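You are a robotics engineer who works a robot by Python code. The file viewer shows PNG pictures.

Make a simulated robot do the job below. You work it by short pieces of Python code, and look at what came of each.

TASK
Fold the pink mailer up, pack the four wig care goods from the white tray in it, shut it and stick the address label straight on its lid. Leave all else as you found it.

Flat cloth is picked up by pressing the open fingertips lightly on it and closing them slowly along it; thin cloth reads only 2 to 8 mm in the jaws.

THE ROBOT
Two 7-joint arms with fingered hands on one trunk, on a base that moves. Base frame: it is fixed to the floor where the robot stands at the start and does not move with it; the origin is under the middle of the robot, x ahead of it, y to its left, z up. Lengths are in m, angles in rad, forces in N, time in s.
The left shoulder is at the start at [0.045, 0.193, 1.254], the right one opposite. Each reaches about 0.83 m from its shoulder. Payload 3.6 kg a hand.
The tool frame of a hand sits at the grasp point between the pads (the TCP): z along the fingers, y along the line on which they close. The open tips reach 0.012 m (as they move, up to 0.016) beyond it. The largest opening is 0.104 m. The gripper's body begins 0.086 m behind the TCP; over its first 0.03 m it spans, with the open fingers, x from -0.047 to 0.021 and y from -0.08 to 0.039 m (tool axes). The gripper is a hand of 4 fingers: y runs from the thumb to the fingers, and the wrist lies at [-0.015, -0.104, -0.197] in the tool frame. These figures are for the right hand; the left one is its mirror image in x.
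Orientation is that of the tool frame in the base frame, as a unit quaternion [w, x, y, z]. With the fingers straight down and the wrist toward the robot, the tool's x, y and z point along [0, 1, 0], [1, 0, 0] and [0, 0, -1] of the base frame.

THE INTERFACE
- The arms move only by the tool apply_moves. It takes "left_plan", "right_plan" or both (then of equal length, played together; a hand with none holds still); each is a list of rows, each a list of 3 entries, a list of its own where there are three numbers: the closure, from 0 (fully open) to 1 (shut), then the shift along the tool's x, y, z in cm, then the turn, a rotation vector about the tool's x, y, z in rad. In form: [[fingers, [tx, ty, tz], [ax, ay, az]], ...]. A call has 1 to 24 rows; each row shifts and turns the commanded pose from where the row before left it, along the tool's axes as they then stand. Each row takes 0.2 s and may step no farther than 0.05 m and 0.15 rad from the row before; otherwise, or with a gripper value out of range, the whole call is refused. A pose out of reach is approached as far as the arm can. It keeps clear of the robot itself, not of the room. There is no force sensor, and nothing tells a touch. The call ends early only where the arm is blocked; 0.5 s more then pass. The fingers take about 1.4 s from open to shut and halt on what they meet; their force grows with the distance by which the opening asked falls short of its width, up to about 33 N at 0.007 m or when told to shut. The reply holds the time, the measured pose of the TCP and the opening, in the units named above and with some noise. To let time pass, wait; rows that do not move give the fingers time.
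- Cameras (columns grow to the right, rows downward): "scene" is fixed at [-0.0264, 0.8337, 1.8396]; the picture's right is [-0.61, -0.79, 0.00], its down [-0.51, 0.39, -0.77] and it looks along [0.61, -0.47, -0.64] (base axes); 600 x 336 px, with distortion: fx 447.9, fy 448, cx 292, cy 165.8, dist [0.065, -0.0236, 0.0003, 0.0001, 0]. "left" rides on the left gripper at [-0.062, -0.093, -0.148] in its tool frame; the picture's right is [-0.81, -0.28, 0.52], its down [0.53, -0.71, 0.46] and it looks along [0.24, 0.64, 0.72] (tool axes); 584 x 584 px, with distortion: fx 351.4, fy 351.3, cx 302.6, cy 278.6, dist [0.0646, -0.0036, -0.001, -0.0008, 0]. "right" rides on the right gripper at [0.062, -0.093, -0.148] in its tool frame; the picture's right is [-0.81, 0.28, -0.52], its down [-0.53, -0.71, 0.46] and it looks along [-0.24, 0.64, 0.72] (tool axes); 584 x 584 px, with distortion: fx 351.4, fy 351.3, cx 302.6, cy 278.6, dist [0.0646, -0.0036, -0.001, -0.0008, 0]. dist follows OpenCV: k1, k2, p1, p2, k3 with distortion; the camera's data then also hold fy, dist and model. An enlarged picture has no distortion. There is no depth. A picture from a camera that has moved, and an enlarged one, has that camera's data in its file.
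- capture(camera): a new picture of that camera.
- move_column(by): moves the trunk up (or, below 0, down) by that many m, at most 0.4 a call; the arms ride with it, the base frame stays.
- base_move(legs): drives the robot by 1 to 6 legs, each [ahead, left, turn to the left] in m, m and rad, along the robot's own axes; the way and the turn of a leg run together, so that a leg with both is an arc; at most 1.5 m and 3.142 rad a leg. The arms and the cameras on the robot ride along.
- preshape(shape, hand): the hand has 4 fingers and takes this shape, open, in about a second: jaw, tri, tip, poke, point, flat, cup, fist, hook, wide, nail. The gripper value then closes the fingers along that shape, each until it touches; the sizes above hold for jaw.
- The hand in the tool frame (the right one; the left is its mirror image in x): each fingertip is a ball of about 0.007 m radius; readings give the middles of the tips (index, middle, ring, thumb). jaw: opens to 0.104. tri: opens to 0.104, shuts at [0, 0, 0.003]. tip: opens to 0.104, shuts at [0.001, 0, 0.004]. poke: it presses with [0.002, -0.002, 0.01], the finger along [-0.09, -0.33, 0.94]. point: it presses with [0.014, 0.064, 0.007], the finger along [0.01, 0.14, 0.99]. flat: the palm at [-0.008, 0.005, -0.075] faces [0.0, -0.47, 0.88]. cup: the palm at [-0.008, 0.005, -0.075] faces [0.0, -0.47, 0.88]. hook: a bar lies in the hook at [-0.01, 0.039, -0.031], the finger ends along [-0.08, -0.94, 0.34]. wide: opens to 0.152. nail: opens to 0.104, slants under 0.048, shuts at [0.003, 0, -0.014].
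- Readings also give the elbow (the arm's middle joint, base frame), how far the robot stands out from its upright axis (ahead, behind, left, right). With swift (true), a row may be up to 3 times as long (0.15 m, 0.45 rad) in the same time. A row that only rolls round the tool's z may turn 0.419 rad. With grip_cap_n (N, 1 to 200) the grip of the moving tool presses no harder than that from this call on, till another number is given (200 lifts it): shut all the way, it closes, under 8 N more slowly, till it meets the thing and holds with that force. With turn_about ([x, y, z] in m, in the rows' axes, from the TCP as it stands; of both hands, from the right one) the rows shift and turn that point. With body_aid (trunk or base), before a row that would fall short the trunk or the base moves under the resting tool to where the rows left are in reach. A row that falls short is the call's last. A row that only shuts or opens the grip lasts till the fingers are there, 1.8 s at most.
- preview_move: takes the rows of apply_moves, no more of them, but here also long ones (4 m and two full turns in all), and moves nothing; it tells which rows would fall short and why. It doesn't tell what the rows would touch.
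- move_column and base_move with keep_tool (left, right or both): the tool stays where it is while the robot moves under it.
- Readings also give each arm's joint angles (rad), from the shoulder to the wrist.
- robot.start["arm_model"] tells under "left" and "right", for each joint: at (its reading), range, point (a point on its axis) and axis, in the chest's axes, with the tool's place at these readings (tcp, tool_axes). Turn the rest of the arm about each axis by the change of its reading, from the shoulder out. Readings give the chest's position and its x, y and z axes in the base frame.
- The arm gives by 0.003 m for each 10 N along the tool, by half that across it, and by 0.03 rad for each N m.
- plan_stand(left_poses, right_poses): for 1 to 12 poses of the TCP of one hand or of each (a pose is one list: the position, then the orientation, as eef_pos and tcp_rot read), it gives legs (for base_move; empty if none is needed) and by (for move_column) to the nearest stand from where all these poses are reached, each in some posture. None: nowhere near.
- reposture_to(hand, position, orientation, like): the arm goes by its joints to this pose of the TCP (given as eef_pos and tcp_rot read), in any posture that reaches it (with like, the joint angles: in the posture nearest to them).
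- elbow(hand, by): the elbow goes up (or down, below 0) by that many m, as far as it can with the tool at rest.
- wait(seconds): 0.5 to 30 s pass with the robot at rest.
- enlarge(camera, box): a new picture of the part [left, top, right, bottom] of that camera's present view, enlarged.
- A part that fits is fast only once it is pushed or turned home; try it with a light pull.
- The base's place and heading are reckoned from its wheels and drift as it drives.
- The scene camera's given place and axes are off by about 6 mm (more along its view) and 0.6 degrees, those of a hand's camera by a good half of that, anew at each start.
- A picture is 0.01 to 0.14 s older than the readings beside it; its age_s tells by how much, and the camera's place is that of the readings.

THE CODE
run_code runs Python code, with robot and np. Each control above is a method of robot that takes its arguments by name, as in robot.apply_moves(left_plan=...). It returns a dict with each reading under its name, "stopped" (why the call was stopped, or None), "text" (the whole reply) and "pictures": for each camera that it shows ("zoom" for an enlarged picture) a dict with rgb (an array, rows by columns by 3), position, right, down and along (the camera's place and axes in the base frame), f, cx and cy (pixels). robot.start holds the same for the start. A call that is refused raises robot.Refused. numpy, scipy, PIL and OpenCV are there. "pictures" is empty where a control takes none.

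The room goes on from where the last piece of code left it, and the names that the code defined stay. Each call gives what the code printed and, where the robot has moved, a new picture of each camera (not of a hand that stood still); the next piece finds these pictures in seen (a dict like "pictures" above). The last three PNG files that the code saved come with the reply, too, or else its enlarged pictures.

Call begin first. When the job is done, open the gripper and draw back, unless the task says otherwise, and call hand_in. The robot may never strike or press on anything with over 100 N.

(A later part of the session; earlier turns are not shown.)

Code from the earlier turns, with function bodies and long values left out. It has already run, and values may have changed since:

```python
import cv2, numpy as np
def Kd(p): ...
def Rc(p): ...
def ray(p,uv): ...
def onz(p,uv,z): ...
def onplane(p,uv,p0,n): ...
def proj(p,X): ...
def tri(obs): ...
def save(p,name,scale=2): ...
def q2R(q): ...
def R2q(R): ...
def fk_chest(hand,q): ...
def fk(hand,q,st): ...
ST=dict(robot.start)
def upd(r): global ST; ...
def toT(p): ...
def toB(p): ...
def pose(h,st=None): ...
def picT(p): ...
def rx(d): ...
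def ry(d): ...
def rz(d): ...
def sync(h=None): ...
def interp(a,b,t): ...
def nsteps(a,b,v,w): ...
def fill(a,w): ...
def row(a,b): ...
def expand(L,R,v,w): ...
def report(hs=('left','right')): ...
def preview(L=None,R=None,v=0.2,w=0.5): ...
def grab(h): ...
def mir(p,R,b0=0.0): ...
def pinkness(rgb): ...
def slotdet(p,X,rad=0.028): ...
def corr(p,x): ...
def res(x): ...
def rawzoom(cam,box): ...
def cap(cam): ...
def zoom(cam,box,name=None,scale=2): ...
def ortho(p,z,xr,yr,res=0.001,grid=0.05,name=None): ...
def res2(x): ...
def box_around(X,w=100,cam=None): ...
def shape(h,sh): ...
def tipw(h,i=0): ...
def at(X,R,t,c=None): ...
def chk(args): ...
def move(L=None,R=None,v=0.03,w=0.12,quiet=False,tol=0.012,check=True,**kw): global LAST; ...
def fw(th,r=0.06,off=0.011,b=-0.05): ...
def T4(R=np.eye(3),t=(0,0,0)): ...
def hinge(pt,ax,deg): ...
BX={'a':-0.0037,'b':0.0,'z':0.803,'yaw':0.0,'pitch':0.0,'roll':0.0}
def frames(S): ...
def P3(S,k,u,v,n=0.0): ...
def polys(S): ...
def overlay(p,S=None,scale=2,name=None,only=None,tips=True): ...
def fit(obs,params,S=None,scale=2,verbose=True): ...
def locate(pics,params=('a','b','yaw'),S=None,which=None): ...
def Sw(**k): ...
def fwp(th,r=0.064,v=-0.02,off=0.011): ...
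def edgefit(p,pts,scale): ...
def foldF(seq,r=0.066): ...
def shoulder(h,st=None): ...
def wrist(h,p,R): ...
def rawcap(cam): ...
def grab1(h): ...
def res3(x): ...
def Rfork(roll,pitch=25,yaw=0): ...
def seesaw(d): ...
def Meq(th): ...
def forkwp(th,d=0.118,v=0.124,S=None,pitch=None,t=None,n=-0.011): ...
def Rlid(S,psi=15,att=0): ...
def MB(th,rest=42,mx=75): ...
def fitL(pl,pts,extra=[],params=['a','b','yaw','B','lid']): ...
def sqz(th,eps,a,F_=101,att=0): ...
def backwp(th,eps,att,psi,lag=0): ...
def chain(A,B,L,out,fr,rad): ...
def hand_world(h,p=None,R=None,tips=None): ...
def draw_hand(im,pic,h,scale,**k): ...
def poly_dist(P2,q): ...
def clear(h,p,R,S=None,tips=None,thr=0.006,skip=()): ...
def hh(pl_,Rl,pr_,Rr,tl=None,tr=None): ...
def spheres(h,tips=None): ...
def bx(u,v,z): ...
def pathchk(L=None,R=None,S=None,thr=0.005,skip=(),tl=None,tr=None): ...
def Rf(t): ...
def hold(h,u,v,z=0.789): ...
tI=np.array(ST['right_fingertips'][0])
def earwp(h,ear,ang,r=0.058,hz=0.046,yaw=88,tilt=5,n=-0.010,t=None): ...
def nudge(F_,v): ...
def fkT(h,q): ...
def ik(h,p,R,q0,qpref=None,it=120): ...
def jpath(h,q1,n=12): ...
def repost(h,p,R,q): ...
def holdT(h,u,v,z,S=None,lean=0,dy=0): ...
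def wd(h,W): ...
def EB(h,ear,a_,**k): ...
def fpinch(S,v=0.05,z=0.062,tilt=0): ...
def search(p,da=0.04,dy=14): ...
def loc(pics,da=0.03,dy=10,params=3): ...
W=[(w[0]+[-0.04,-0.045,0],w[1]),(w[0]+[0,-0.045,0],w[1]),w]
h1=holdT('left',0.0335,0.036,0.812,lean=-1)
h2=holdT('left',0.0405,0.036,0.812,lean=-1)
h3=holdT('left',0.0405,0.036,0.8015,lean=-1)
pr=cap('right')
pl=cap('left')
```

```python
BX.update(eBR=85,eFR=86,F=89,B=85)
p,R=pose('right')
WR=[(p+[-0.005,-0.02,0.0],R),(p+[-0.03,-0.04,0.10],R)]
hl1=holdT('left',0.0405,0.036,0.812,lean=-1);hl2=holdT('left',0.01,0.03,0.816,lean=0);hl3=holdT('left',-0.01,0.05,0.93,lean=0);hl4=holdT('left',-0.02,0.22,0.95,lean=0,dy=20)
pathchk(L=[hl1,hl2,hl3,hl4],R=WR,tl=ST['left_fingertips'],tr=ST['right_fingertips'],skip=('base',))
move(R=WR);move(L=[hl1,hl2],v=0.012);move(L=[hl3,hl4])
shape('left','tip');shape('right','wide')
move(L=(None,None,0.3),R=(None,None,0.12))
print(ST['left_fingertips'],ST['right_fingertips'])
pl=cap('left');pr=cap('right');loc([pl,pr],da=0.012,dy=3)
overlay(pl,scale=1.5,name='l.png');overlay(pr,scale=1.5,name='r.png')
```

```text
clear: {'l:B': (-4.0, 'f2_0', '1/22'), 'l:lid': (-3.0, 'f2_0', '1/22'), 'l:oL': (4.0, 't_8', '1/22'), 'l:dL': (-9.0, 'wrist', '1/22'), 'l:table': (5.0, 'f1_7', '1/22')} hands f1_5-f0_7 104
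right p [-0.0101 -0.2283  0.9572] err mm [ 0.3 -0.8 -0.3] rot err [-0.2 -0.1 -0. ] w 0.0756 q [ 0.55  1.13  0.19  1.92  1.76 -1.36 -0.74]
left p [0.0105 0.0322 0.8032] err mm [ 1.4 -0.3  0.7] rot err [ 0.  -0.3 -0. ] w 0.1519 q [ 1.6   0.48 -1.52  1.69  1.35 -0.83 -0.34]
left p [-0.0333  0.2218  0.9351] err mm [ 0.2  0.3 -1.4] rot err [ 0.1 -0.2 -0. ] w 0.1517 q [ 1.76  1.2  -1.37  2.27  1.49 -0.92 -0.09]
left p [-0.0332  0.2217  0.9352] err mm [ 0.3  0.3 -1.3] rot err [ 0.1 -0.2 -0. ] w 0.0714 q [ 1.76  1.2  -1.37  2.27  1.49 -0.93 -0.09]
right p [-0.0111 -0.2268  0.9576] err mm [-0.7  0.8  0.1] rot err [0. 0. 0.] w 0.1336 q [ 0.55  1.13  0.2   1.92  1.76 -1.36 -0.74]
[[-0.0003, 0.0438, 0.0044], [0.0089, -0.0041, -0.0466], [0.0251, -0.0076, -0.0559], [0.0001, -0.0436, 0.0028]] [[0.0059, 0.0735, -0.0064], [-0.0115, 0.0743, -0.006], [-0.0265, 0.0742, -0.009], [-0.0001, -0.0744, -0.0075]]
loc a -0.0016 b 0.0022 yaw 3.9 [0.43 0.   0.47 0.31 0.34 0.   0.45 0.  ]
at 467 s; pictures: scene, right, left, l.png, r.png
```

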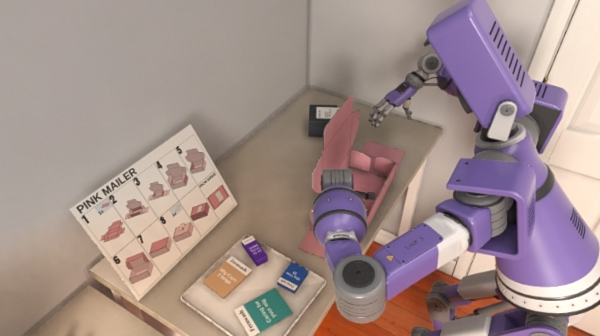

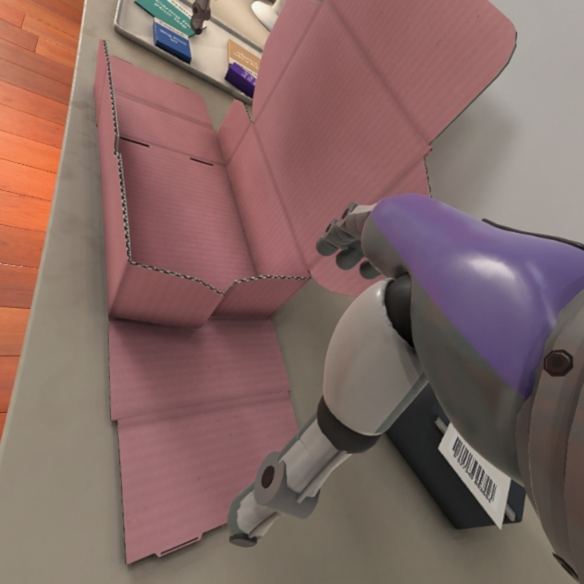

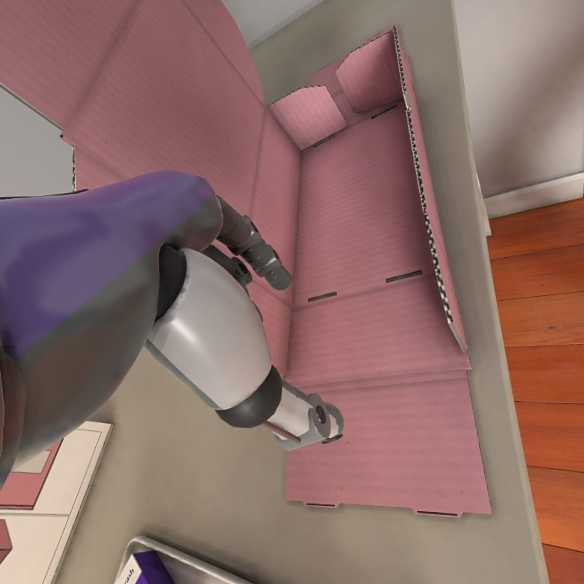

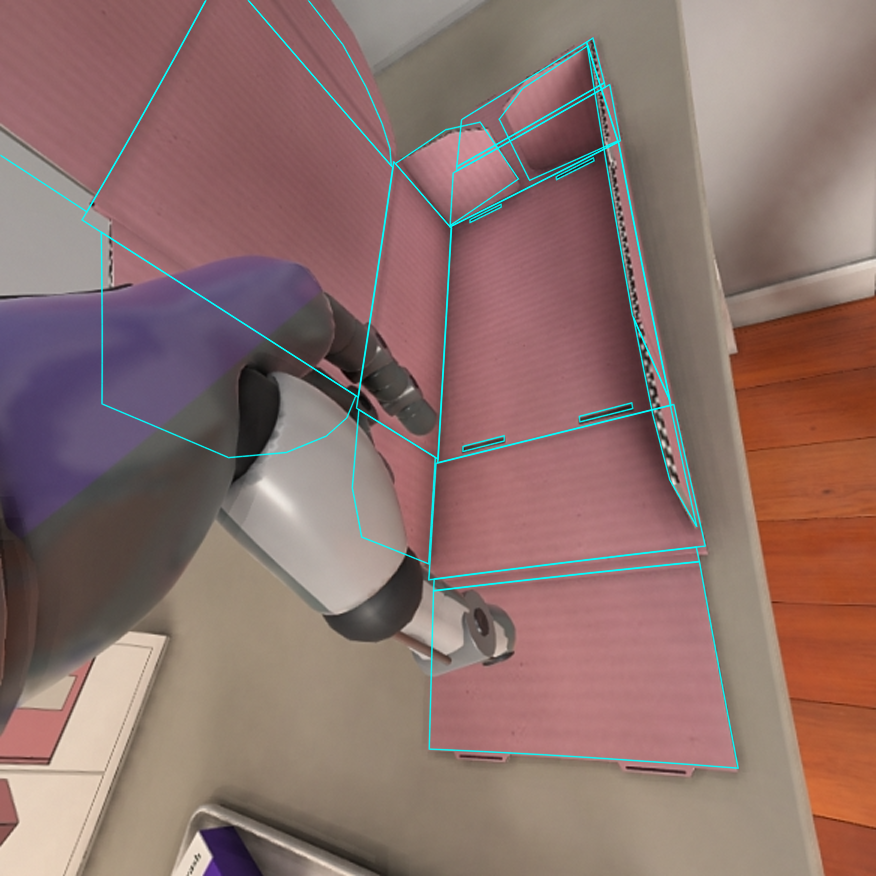

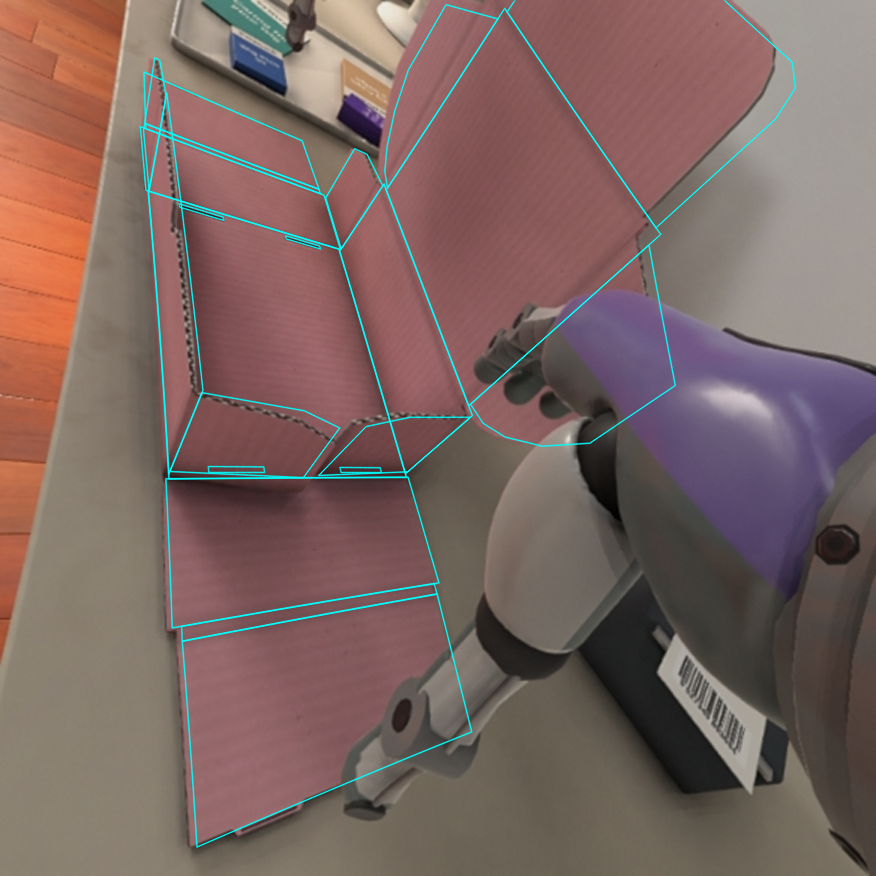

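```python
tIL=np.array(ST['left_fingertips'][0]);tIR=tI.copy()
def holdR(u,v,z,lean=0,dy=0): return holdT('right',u,v,z+0.007,lean=lean,dy=dy)
def EBL(a_,**k):
    kk=dict(tilt=8,yaw=np.interp(a_,[0,45],[78,56]),hz=0.054,r=0.060,t=tIL);kk.update(k);return earwp('left','eBL',a_,**kk)
tl,tr=ST['left_fingertips'],ST['right_fingertips']
for u in (0.036,0.04):
  for v in (-0.022,-0.026,-0.03):
    H=holdR(u,v,0.8095,lean=-1)
    print(u,v,clear('right',H[0],H[1],Sw(B=85,eBL=139),tr,thr=0.008,skip=('base',)))
H=holdR(0.04,-0.026,0.8095,lean=-1)
wl=earwp('left','eBL',-14,tilt=8,yaw=80,hz=0.054,t=tIL)
WL=[(wl[0]+[-0.05,0.04,0.03],wl[1]),(wl[0]+[-0.04,0.04,0.0],wl[1]),(wl[0]+[0,0.04,0],wl[1]),wl]
pathchk(L=WL,tl=tl,tr=tr)
for a_ in (0,22,45,68,90,107,124,139):
    w2=EBL(a_);print(a_,w2[0],clear('left',w2[0],w2[1],Sw(eBL=a_),tl),hh(w2[0],w2[1],H[0],H[1],tl,tr))
preview(L=WL+[EBL(a_) for a_ in (0,22,45,68,90,107,124,139)])
WRh=[holdR(-0.01,-0.08,0.95),holdR(-0.01,-0.026,0.93),holdR(0.0,-0.026,0.83),holdR(0.036,-0.026,0.816,lean=-1),holdR(0.04,-0.026,0.8025,lean=-1)]
pathchk(R=WRh,tl=tl,tr=tr,skip=('base',));preview(R=WRh)
```

```text
0.036 -0.022 ['B/f2_0 1', 'B/f2_3 2', 'lid/wrist -1', 'lid/f2_0 1', 'eBL/f0_7 8', 'dR/wrist -4', 'table/t_8 1']
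0.036 -0.026 ['B/f2_0 1', 'B/f2_3 2', 'lid/wrist 1', 'lid/f2_0 1', 'dR/wrist -4', 'table/t_8 1']
0.036 -0.03 ['B/f2_0 1', 'B/f2_3 2', 'lid/f2_0 1', 'lid/wrist 2', 'dR/wrist -4', 'table/t_8 1']
0.04 -0.022 ['B/f2_0 -3', 'B/f2_3 -2', 'lid/wrist -5', 'lid/f2_0 -3', 'dR/wrist -8', 'dR/flange 7', 'table/t_8 1']
0.04 -0.026 ['B/f2_0 -3', 'B/f2_3 -2', 'lid/wrist -3', 'lid/f2_0 -3', 'dR/wrist -8', 'dR/flange 6', 'table/t_8 1']
0.04 -0.03 ['B/f2_0 -3', 'B/f2_3 -2', 'lid/f2_0 -3', 'lid/palm -2', 'dR/wrist -8', 'dR/flange 4', 'table/t_8 1']
clear: {} hands f0_3-f0_7 326
0 [0.0671 0.2326 0.8538] ['eBL/f0_5 -3', 'eBL/f0_6 -2'] f0_7-f1_5 125
22 [0.0364 0.2274 0.8558] ['eBL/f0_5 -3', 'eBL/f0_6 -2'] f0_7-f1_5 121
45 [0.0077 0.2115 0.8577] ['eBL/f0_5 -2', 'eBL/f0_6 -2'] f0_7-f1_5 111
68 [-0.0075  0.1926  0.8592] ['eBL/f0_6 -2', 'eBL/f0_5 -1'] f0_7-f1_5 97
90 [-0.014   0.1704  0.8599] ['eBL/f0_6 -1', 'eBL/f0_5 -0'] f0_7-f1_5 80
107 [-0.0131  0.1524  0.8599] ['eBL/f0_6 -1', 'eBL/f0_7 -0'] f0_7-f0_5 64
124 [-0.007   0.1355  0.8595] ['eBL/f0_6 -0', 'eBL/f0_7 -0'] f0_7-f0_5 47
139 [0.0023 0.1227 0.8587] ['eBL/f0_7 -0', 'eBL/f0_6 0'] f0_7-f1_4 33
clear: {'r:B': (-3.0, 'f2_0', '20/20'), 'r:lid': (-4.0, 'wrist', '20/20'), 'r:dR': (-8.0, 'wrist', '20/20'), 'r:table': (-6.0, 't_8', '20/20')} hands f0_5-f1_5 111
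at 467 s; pictures: scene
```

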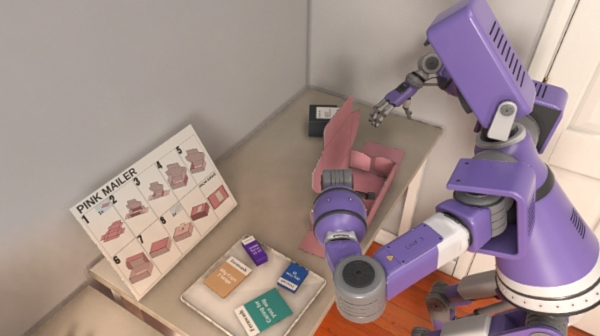

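```python
WRh=[holdR(-0.01,-0.08,0.95),holdR(-0.01,-0.024,0.93),holdR(0.0,-0.024,0.83)]
move(R=WRh);move(R=[holdR(0.037,-0.024,0.816,lean=-1),holdR(0.0375,-0.024,0.8025,lean=-1)],v=0.012)
pr=cap('right');loc([pr],da=0.012,dy=3)
wl=earwp('left','eBL',-14,tilt=8,yaw=80,hz=0.054,t=tIL)
WL=[(wl[0]+[-0.05,0.04,0.03],wl[1]),(wl[0]+[-0.04,0.04,0.0],wl[1]),(wl[0]+[0,0.04,0],wl[1]),wl]
move(L=WL)
pr=cap('right');overlay(pr,scale=1.5,name='r.png')
```

```text
right p [ 0.0038 -0.0206  0.8221] err mm [-0.3  0.7 -1.4] rot err [ 0.2  0.1 -0.2] w 0.1337 q [ 1.03  0.65 -0.62  1.79  1.39 -1.43 -0.92]
right p [ 0.0421 -0.0169  0.8014] err mm [0.4 1.8 5.3] rot err [ 0.  -0.2  0.1] w 0.1344 q [ 1.1   0.57 -0.65  1.59  1.36 -1.42 -1.05]
NOT UPDATED
loc a -0.0058 b -0.0032 yaw 2.5 [0.   0.   0.85 0.  ]
left p [0.0829 0.2272 0.8535] err mm [ 0.3 -0.6  0.9] rot err [ 0.4 -0.   0.1] w 0.0714 q [ 1.61  0.92 -1.35  1.6   1.9  -0.86 -0.92]
at 474 s; pictures: scene, right, left, r.png
```

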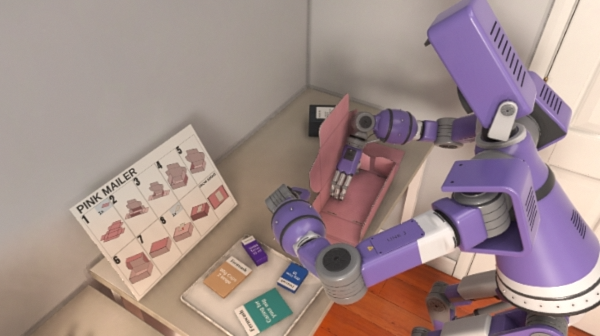

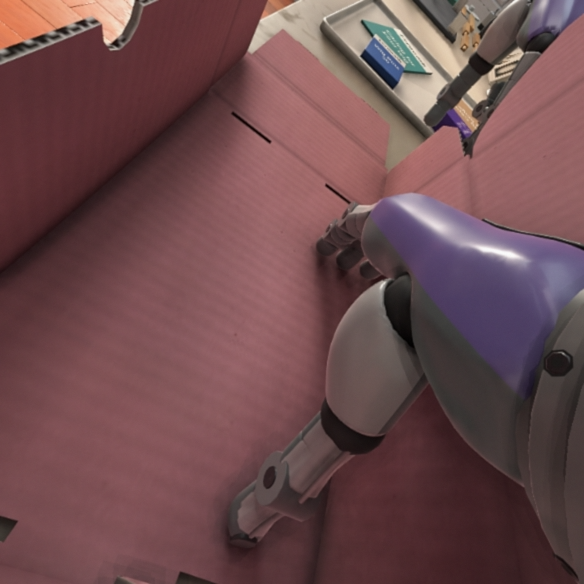

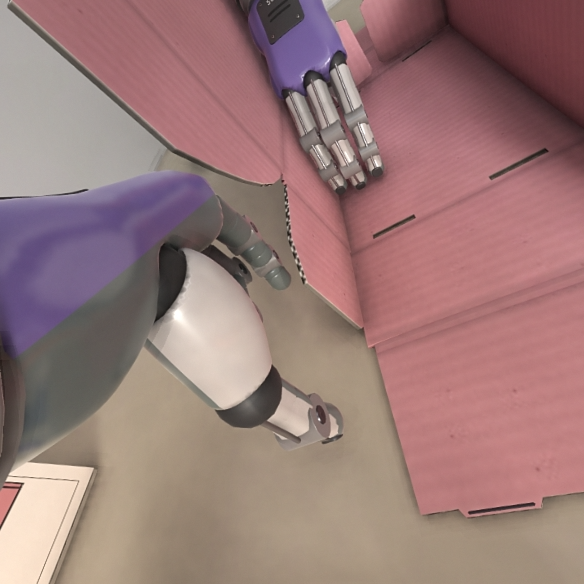

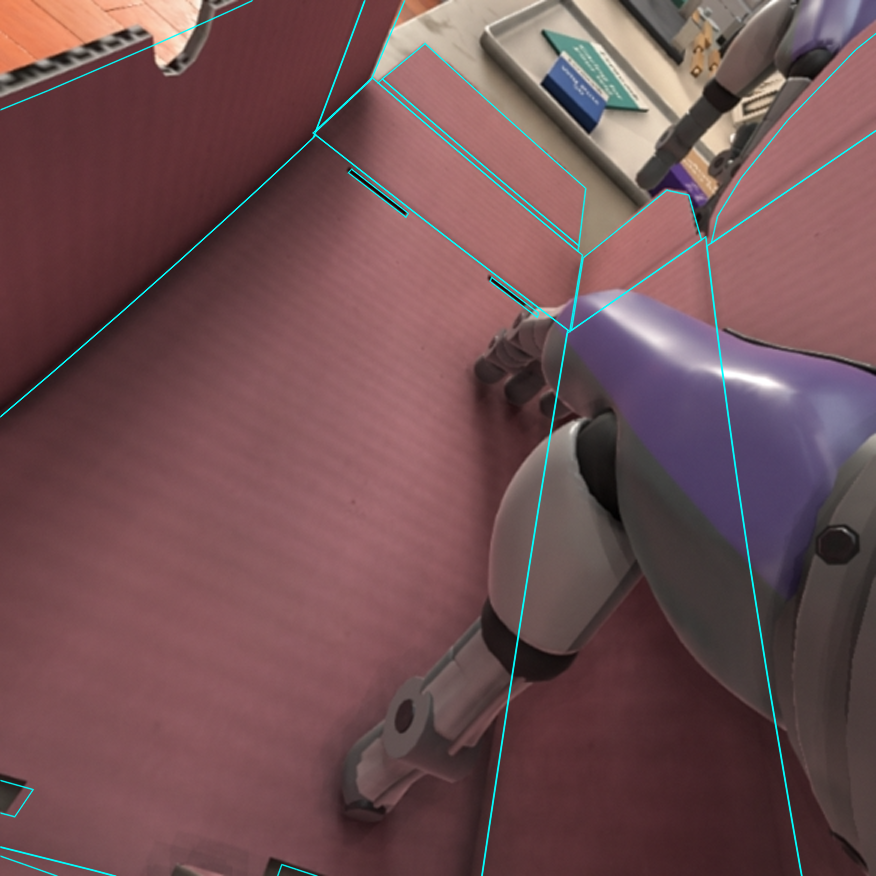

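```python
move(L=[EBL(a_) for a_ in (0,22,45)],v=0.03)
pr=cap('right');overlay(pr,Sw(eBL=45),scale=1.5,name='r.png')
```

```text
left p [0.0078 0.2114 0.8578] err mm [ 0.  -0.1  0.1] rot err [-0.1 -0.1 -0.1] w 0.0724 q [ 1.57  1.14 -1.47  2.15  1.05 -0.62  0.22]
at 476 s; pictures: scene, left, r.png
```

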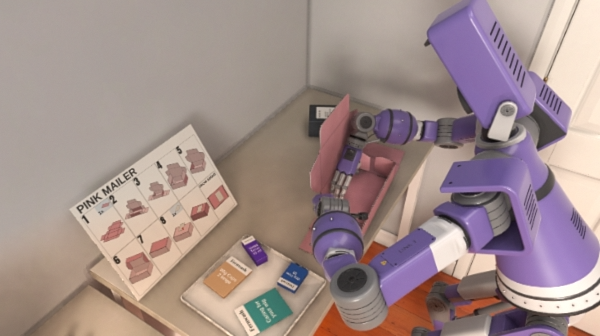

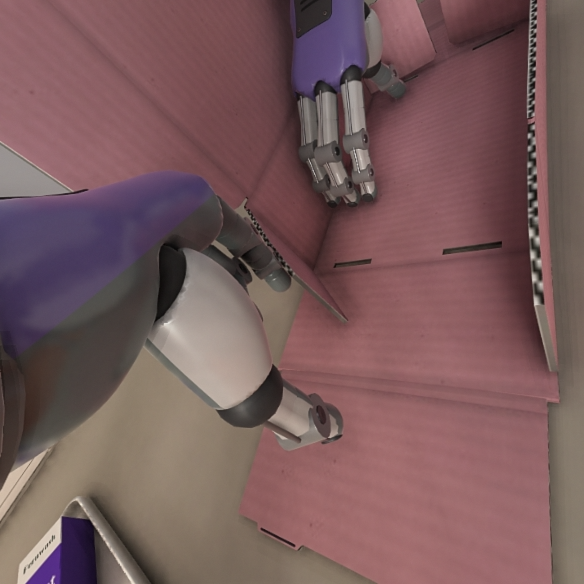

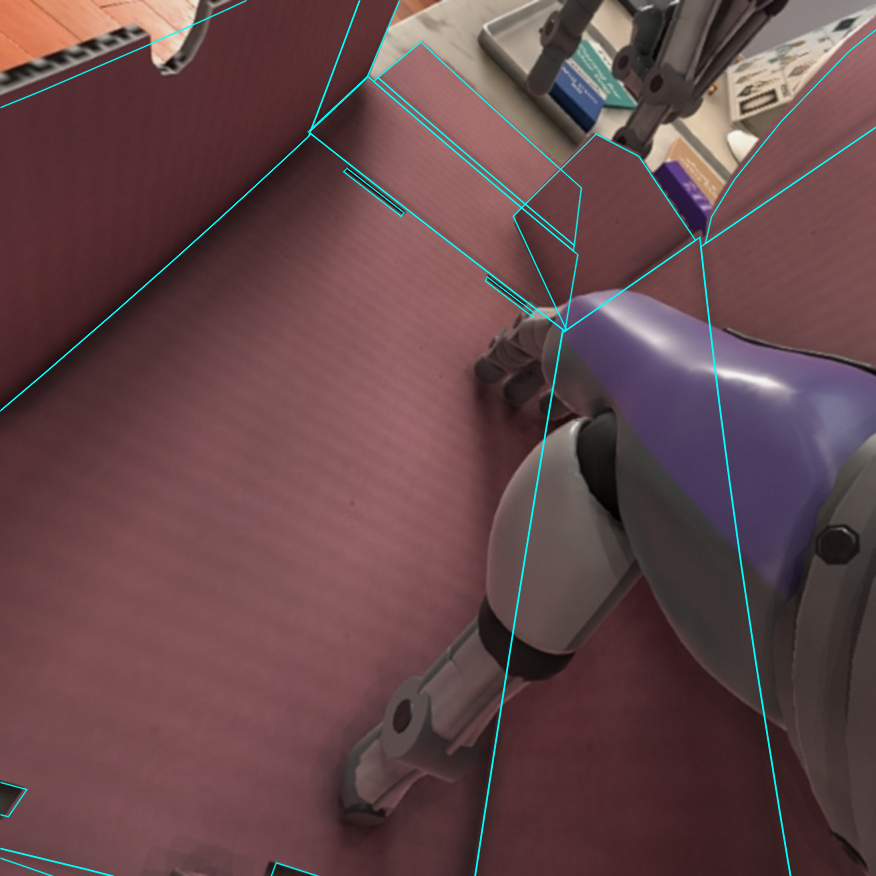

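```python
move(L=[EBL(a_) for a_ in (68,90,107,124,141)],v=0.03)
pr=cap('right');overlay(pr,Sw(eBL=139),scale=1.5,name='r.png')
move(L=[EBL(a_) for a_ in (120,100,80,65)],v=0.03)
pr=cap('right');overlay(pr,Sw(eBL=88),scale=1.5,name='r2.png')
```

```text
left p [0.0034 0.1199 0.859 ] err mm [-0.4 -1.2  0.4] rot err [-0.1 -0.3 -0.2] w 0.0707 q [ 1.54  0.88 -1.44  2.17  0.78 -0.81  0.52]
left p [-0.006   0.195   0.8607] err mm [-0.1 -0.4  1.7] rot err [-0.1 -0.2 -0.2] w 0.0713 q [ 1.54  1.12 -1.44  2.21  0.96 -0.66  0.31]
at 479 s; pictures: scene, left, r.png, r2.png
```

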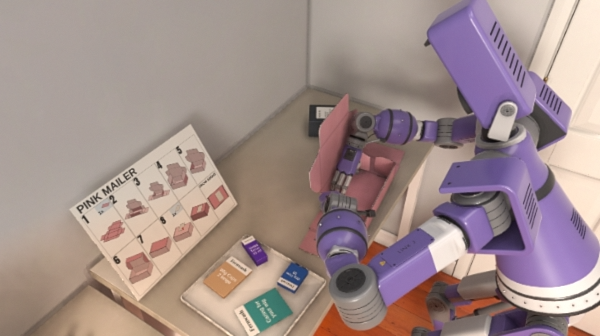

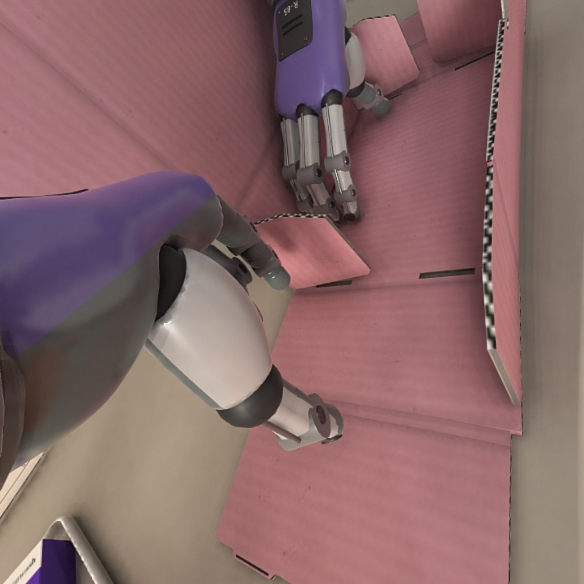

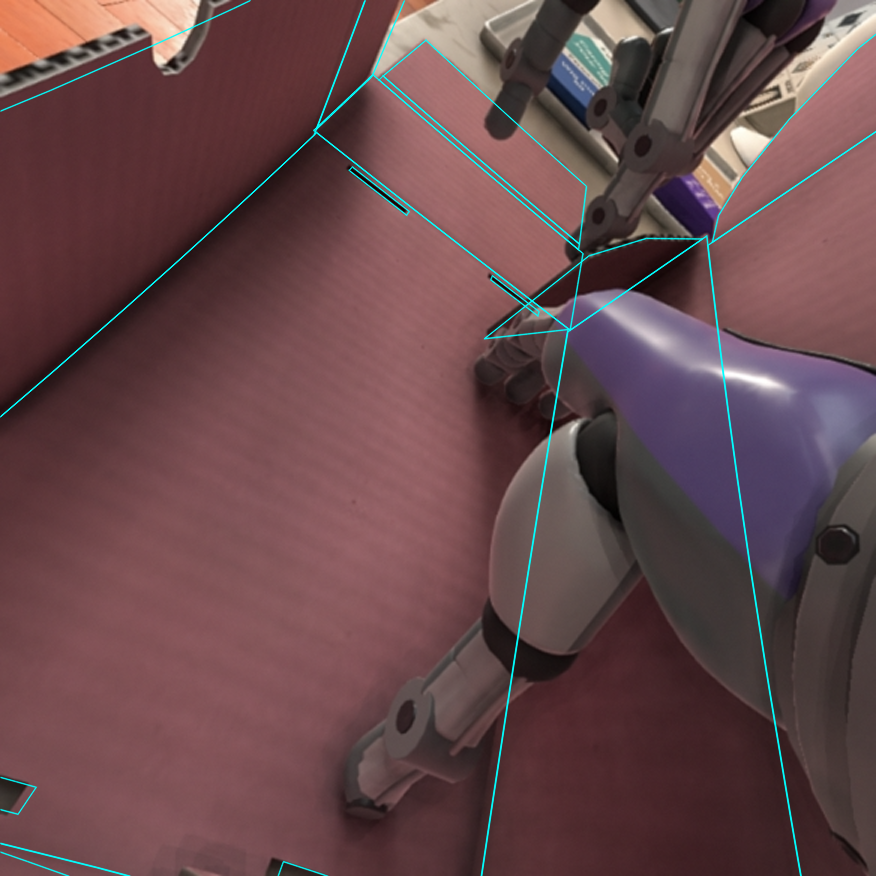

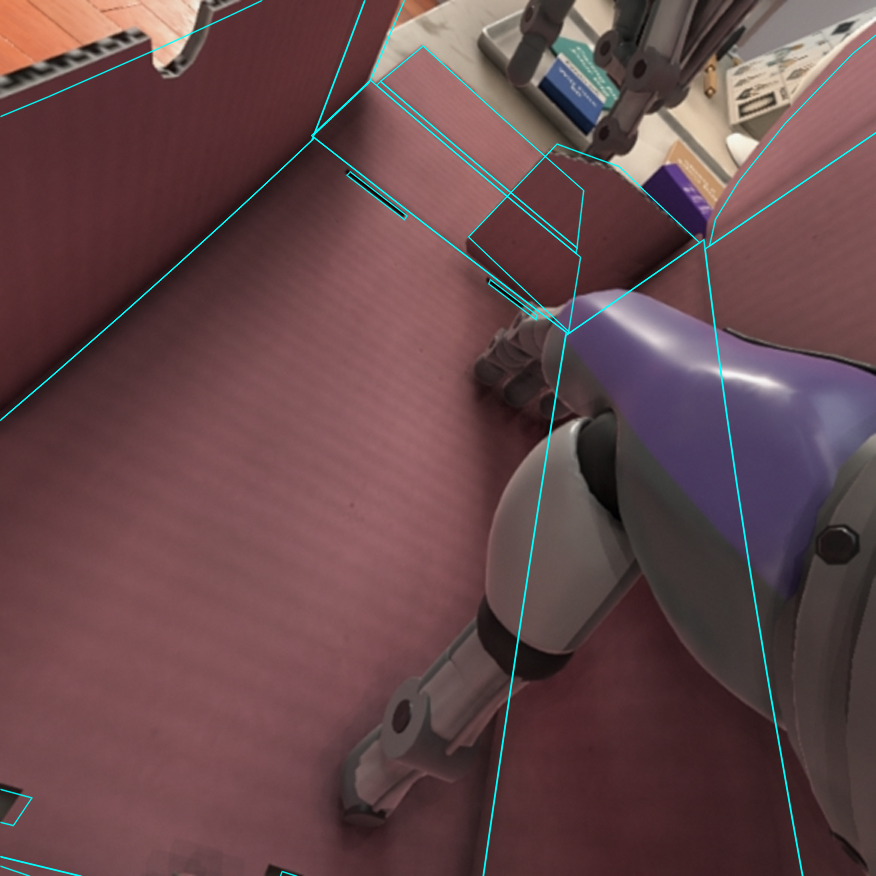

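```python
BX.update(eBL=90)
p,R=pose('left')
move(L=[(p+[-0.005,0.02,0.0],R),(p+[-0.01,0.03,0.08],R)])
move(R=[holdR(0.0375,-0.024,0.818,lean=-1),holdR(0.0,-0.024,0.82)],v=0.012)
upd(robot.base_move(legs=[[-0.09,0,0]],keep_tool='both'));sync()
pl=cap('left');pr=cap('right');loc([pl,pr],da=0.012,dy=3)
overlay(pl,scale=1.5,name='l.png')
def EFL(a_,**k):
    kk=dict(tilt=6,yaw=78,hz=0.056,r=0.060,t=tIL);kk.update(k);return earwp('left','eFL',a_,**kk)
tl,tr=ST['left_fingertips'],ST['right_fingertips']
for u in (-0.056,-0.059,-0.0615):
    H=holdR(u,-0.024,0.8095,lean=2)
    for F in (86,89): print(u,F,clear('right',H[0],H[1],Sw(F=F,eFL=139),tr,thr=0.008,skip=('base',)))
for a_ in (-14,0,22,45,68,90,107,124,139):
    w2=EFL(a_);print(a_,w2[0],clear('left',w2[0],w2[1],Sw(eFL=max(a_,0)),tl),hh(w2[0],w2[1],H[0],H[1],tl,tr))
print(shoulder('left'),shoulder('right'))
```

```text
left p [-0.0174  0.2243  0.9417] err mm [-1.3 -0.7  1. ] rot err [ 0.  -0.1  0. ] w 0.0716 q [ 1.71  1.28 -1.38  2.32  1.26 -0.75  0.19]
right p [ 0.0035 -0.0196  0.814 ] err mm [-0.5  1.8  0.5] rot err [ 0.  -0.2 -0.1] w 0.1336 q [ 1.02  0.65 -0.63  1.77  1.37 -1.42 -0.95]
loc a -0.0029 b 0.0031 yaw 3.7 [0.   0.   0.59 0.26 0.   0.   0.61 0.37]
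-0.056 86 ['table/f1_7 1']
-0.056 89 ['table/f1_7 1']
-0.059 86 ['table/f1_7 1']
-0.059 89 ['F/f0_0 7', 'eFL/f2_7 8', 'table/f1_7 1']
-0.0615 86 ['eFL/f2_7 7', 'table/f1_7 1']
-0.0615 89 ['F/f0_0 4', 'F/f0_3 6', 'eFL/f2_7 7', 'table/f1_7 1']
-14 [-0.1296  0.2162  0.858 ] [] f0_7-f0_5 127
0 [-0.1157  0.2214  0.8582] ['eFL/f0_7 -1', 'eFL/f0_6 -0'] f0_7-f0_5 128
22 [-0.0925  0.2223  0.8586] ['eFL/f0_7 -1', 'eFL/f0_6 -0'] f0_7-f1_5 122
45 [-0.0697  0.2138  0.859 ] ['eFL/f0_6 -1', 'eFL/f0_7 -0'] f0_7-f1_5 111
68 [-0.0521  0.1972  0.8593] ['eFL/f0_6 -1', 'eFL/f0_7 0'] f0_7-f1_5 95
90 [-0.0426  0.176   0.8594] ['eFL/f0_6 -1', 'eFL/f0_5 0'] f0_7-f2_5 75
107 [-0.0411  0.1581  0.8594] ['eFL/f0_6 -1', 'eFL/f0_5 -0'] f0_7-f2_5 58
124 [-0.0449  0.1405  0.8594] ['eFL/f0_6 -1', 'eFL/f0_5 0'] f0_7-f2_5 42
139 [-0.0524  0.1266  0.8592] ['eFL/f0_6 -1', 'eFL/f0_5 0'] f0_7-f1_3 30
[-0.4564  0.281   1.1684] [-0.4574 -0.1042  1.1684]
at 484 s; pictures: scene, right, left, l.png
```

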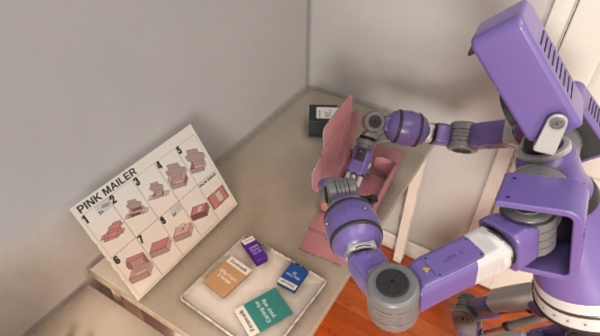

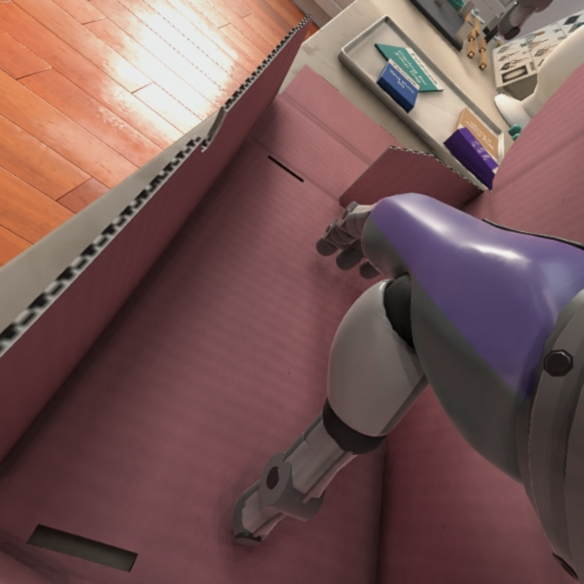

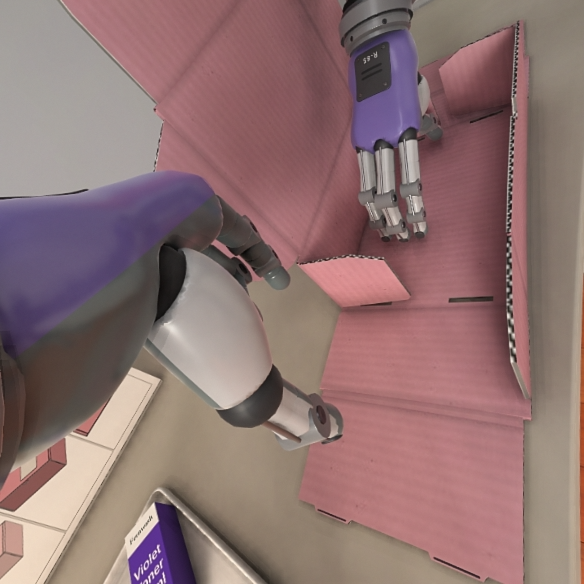

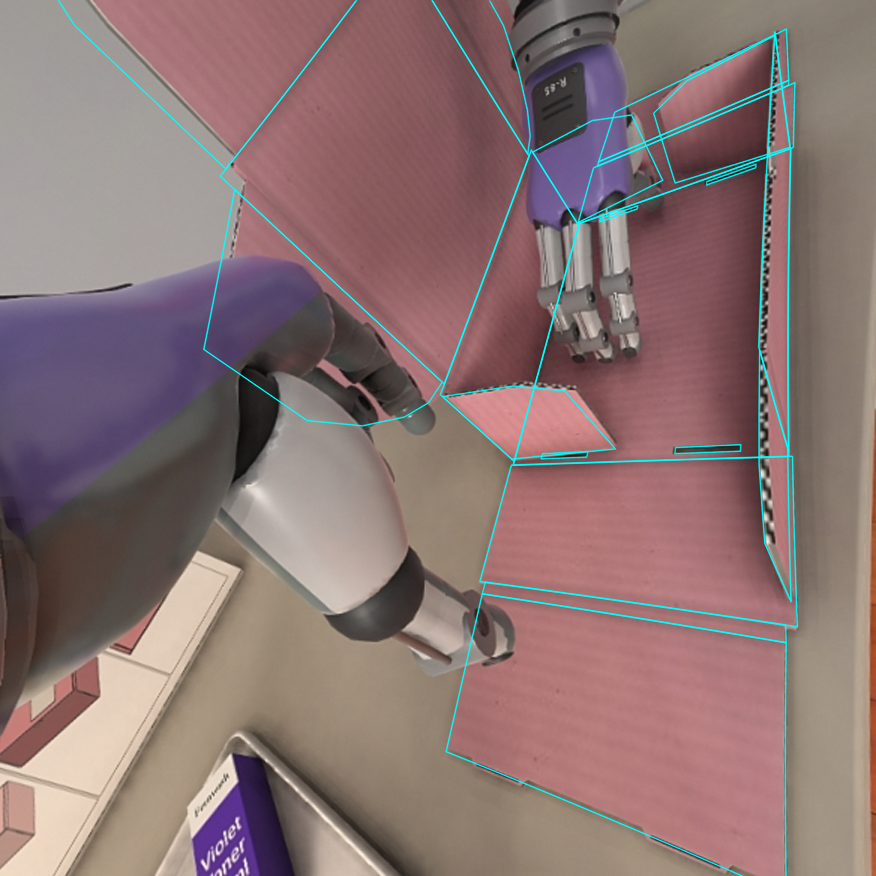

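```python
for u,ln in ((-0.0625,0),(-0.0635,0),(-0.0625,-1)):
    H=holdR(u,-0.026,0.8095,lean=ln)
    for F in (86,88,90): print(u,ln,F,clear('right',H[0],H[1],Sw(F=F,eFL=139),tr,thr=0.008,skip=('base',)))
move(R=[holdR(-0.05,-0.026,0.818,lean=0),holdR(-0.0635,-0.026,0.816,lean=0),holdR(-0.0635,-0.026,0.8025,lean=0)],v=0.012)
wl=EFL(-16)
WL=[(wl[0]+[0.04,0.01,0.085],wl[1]),(wl[0]+[0,0.0,0.085],wl[1]),wl]
pathchk(L=WL,tl=tl,tr=tr)
move(L=WL)
pl=cap('left');pr=cap('right');loc([pl,pr],da=0.012,dy=3)
overlay(pr,scale=1.5,name='r.png')
```

```text
-0.0625 0 86 ['F/f0_0 5', 'F/f0_3 6', 'table/t_8 1']
-0.0625 0 88 ['F/f0_0 2', 'F/f0_3 5', 'table/t_8 1']
-0.0625 0 90 ['F/f0_0 -0', 'F/f0_1 3', 'table/t_8 1']
-0.0635 0 86 ['F/f0_0 4', 'F/f0_3 5', 'table/t_8 1']
-0.0635 0 88 ['F/f0_0 1', 'F/f0_3 4', 'table/t_8 1']
-0.0635 0 90 ['F/f0_0 -1', 'F/f0_1 2', 'table/t_8 1']
-0.0625 -1 86 ['F/f0_0 4', 'F/f0_3 6', 'table/t_8 1']
-0.0625 -1 88 ['F/f0_0 1', 'F/f0_1 4', 'table/t_8 1']
-0.0625 -1 90 ['F/f0_0 -2', 'F/f0_1 2', 'table/t_8 1']
right p [-0.0592 -0.0261  0.8028] err mm [1.4 0.4 6.8] rot err [ 0.2 -0.4  0.2] w 0.1342 q [ 1.06  0.6  -0.63  1.64  1.38 -1.42 -1.03]
clear: {} hands f0_7-f0_5 129
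left p [-0.1336  0.2131  0.8608] err mm [-2.2 -2.1  2.9] rot err [-0.2 -0.2  0. ] w 0.0716 q [ 1.56  1.19 -1.45  2.16  1.55 -0.69 -0.48]
NOT UPDATED
loc a -0.0152 b 0.0007 yaw 4.1 [0. 0. 0. 0. 0. 0. 0. 0.]
at 489 s; pictures: scene, right, left, r.png
```

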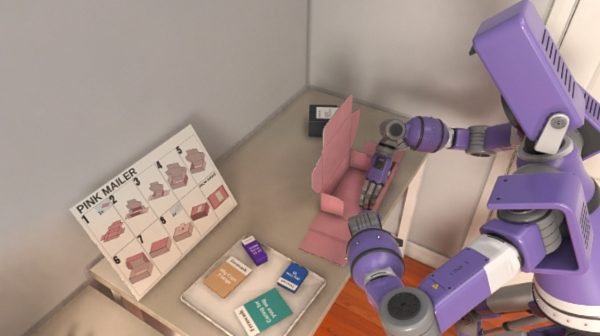

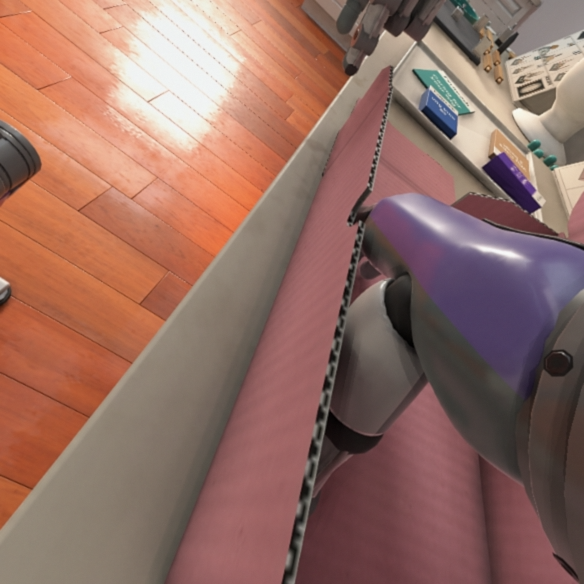

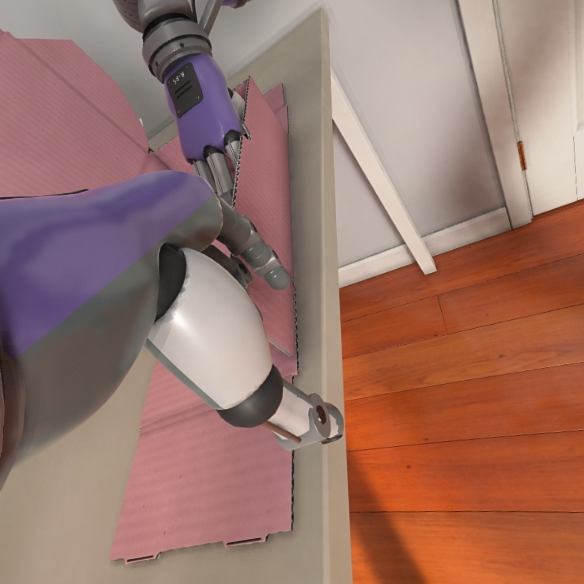

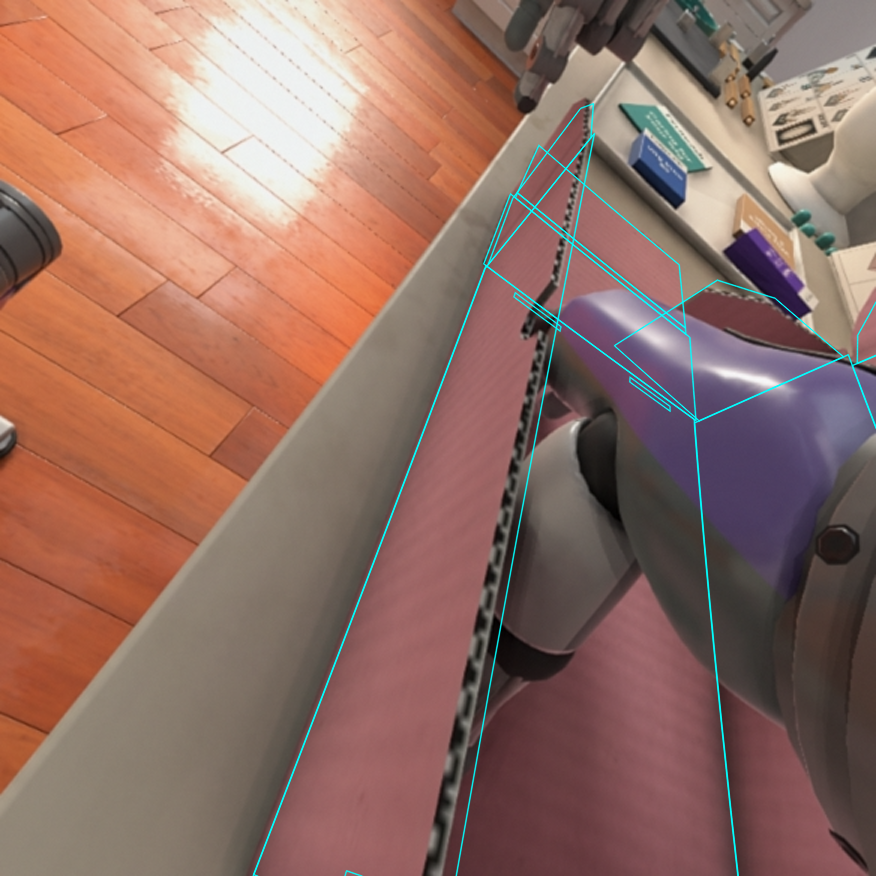

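```python
BX['F']=88
move(L=[EFL(a_) for a_ in (0,22,45)],v=0.03)
pr=cap('right');overlay(pr,Sw(eFL=45),scale=1.5,name='r.png')
```

```text
left p [-0.0723  0.2116  0.861 ] err mm [-1.6 -2.2  1.4] rot err [-0.2 -0.1 -0.1] w 0.0712 q [ 1.63  1.06 -1.44  1.93  1.7  -0.75 -0.62]
at 490 s; pictures: scene, left, r.png
```

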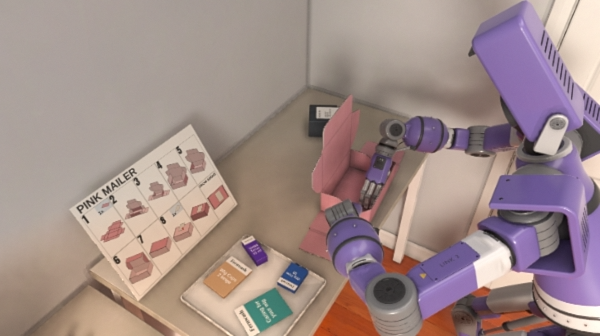

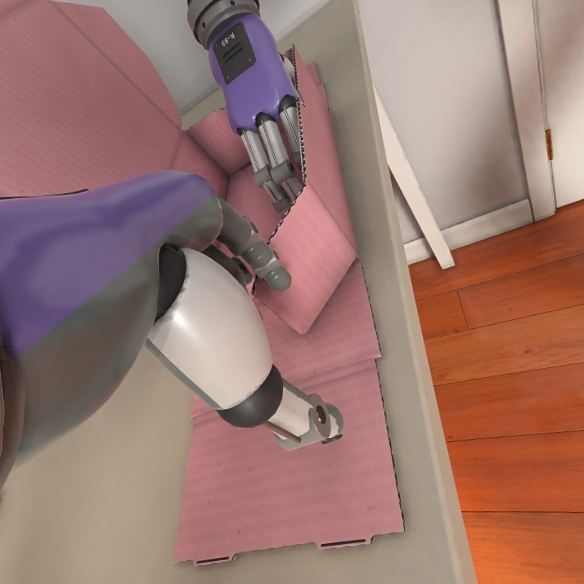

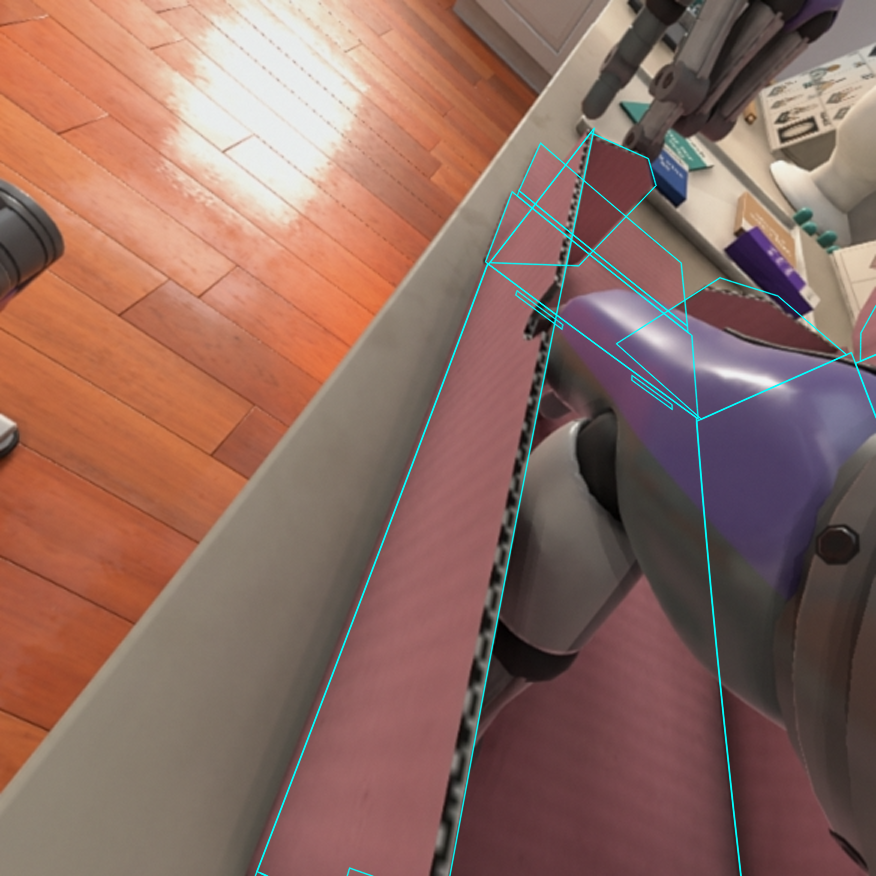

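```python
move(L=[EFL(a_) for a_ in (68,90,107,124,139)],v=0.03)
pl=cap('left');overlay(pl,Sw(eFL=139),scale=1.5,name='l.png')
move(L=[EFL(a_) for a_ in (120,100,80,65)],v=0.03)
p,R=pose('left')
move(L=[(p+[0.0,0.02,0.0],R),(p+[0.0,0.03,0.08],R)])
pl=cap('left');overlay(pl,Sw(eFL=88),scale=1.5,name='l2.png')
```

```text
left p [-0.054   0.1247  0.8622] err mm [-0.5 -1.8  2.2] rot err [-0.1 -0.3  0.2] w 0.0747 q [ 1.69  0.81 -1.49  1.87  1.5  -0.74 -0.34]
left p [-0.0573  0.1979  0.861 ] err mm [-2.3 -1.8  0.9] rot err [-0.1 -0.3  0.1] w 0.0714 q [ 1.63  0.99 -1.42  1.88  1.68 -0.77 -0.6 ]
left p [-0.0569  0.2274  0.9437] err mm [ 0.4 -0.5  2.7] rot err [ 0.1  0.1 -0. ] w 0.0708 q [ 1.74  1.09 -1.32  1.94  1.82 -0.93 -0.59]
at 494 s; pictures: scene, left, l.png, l2.png
```

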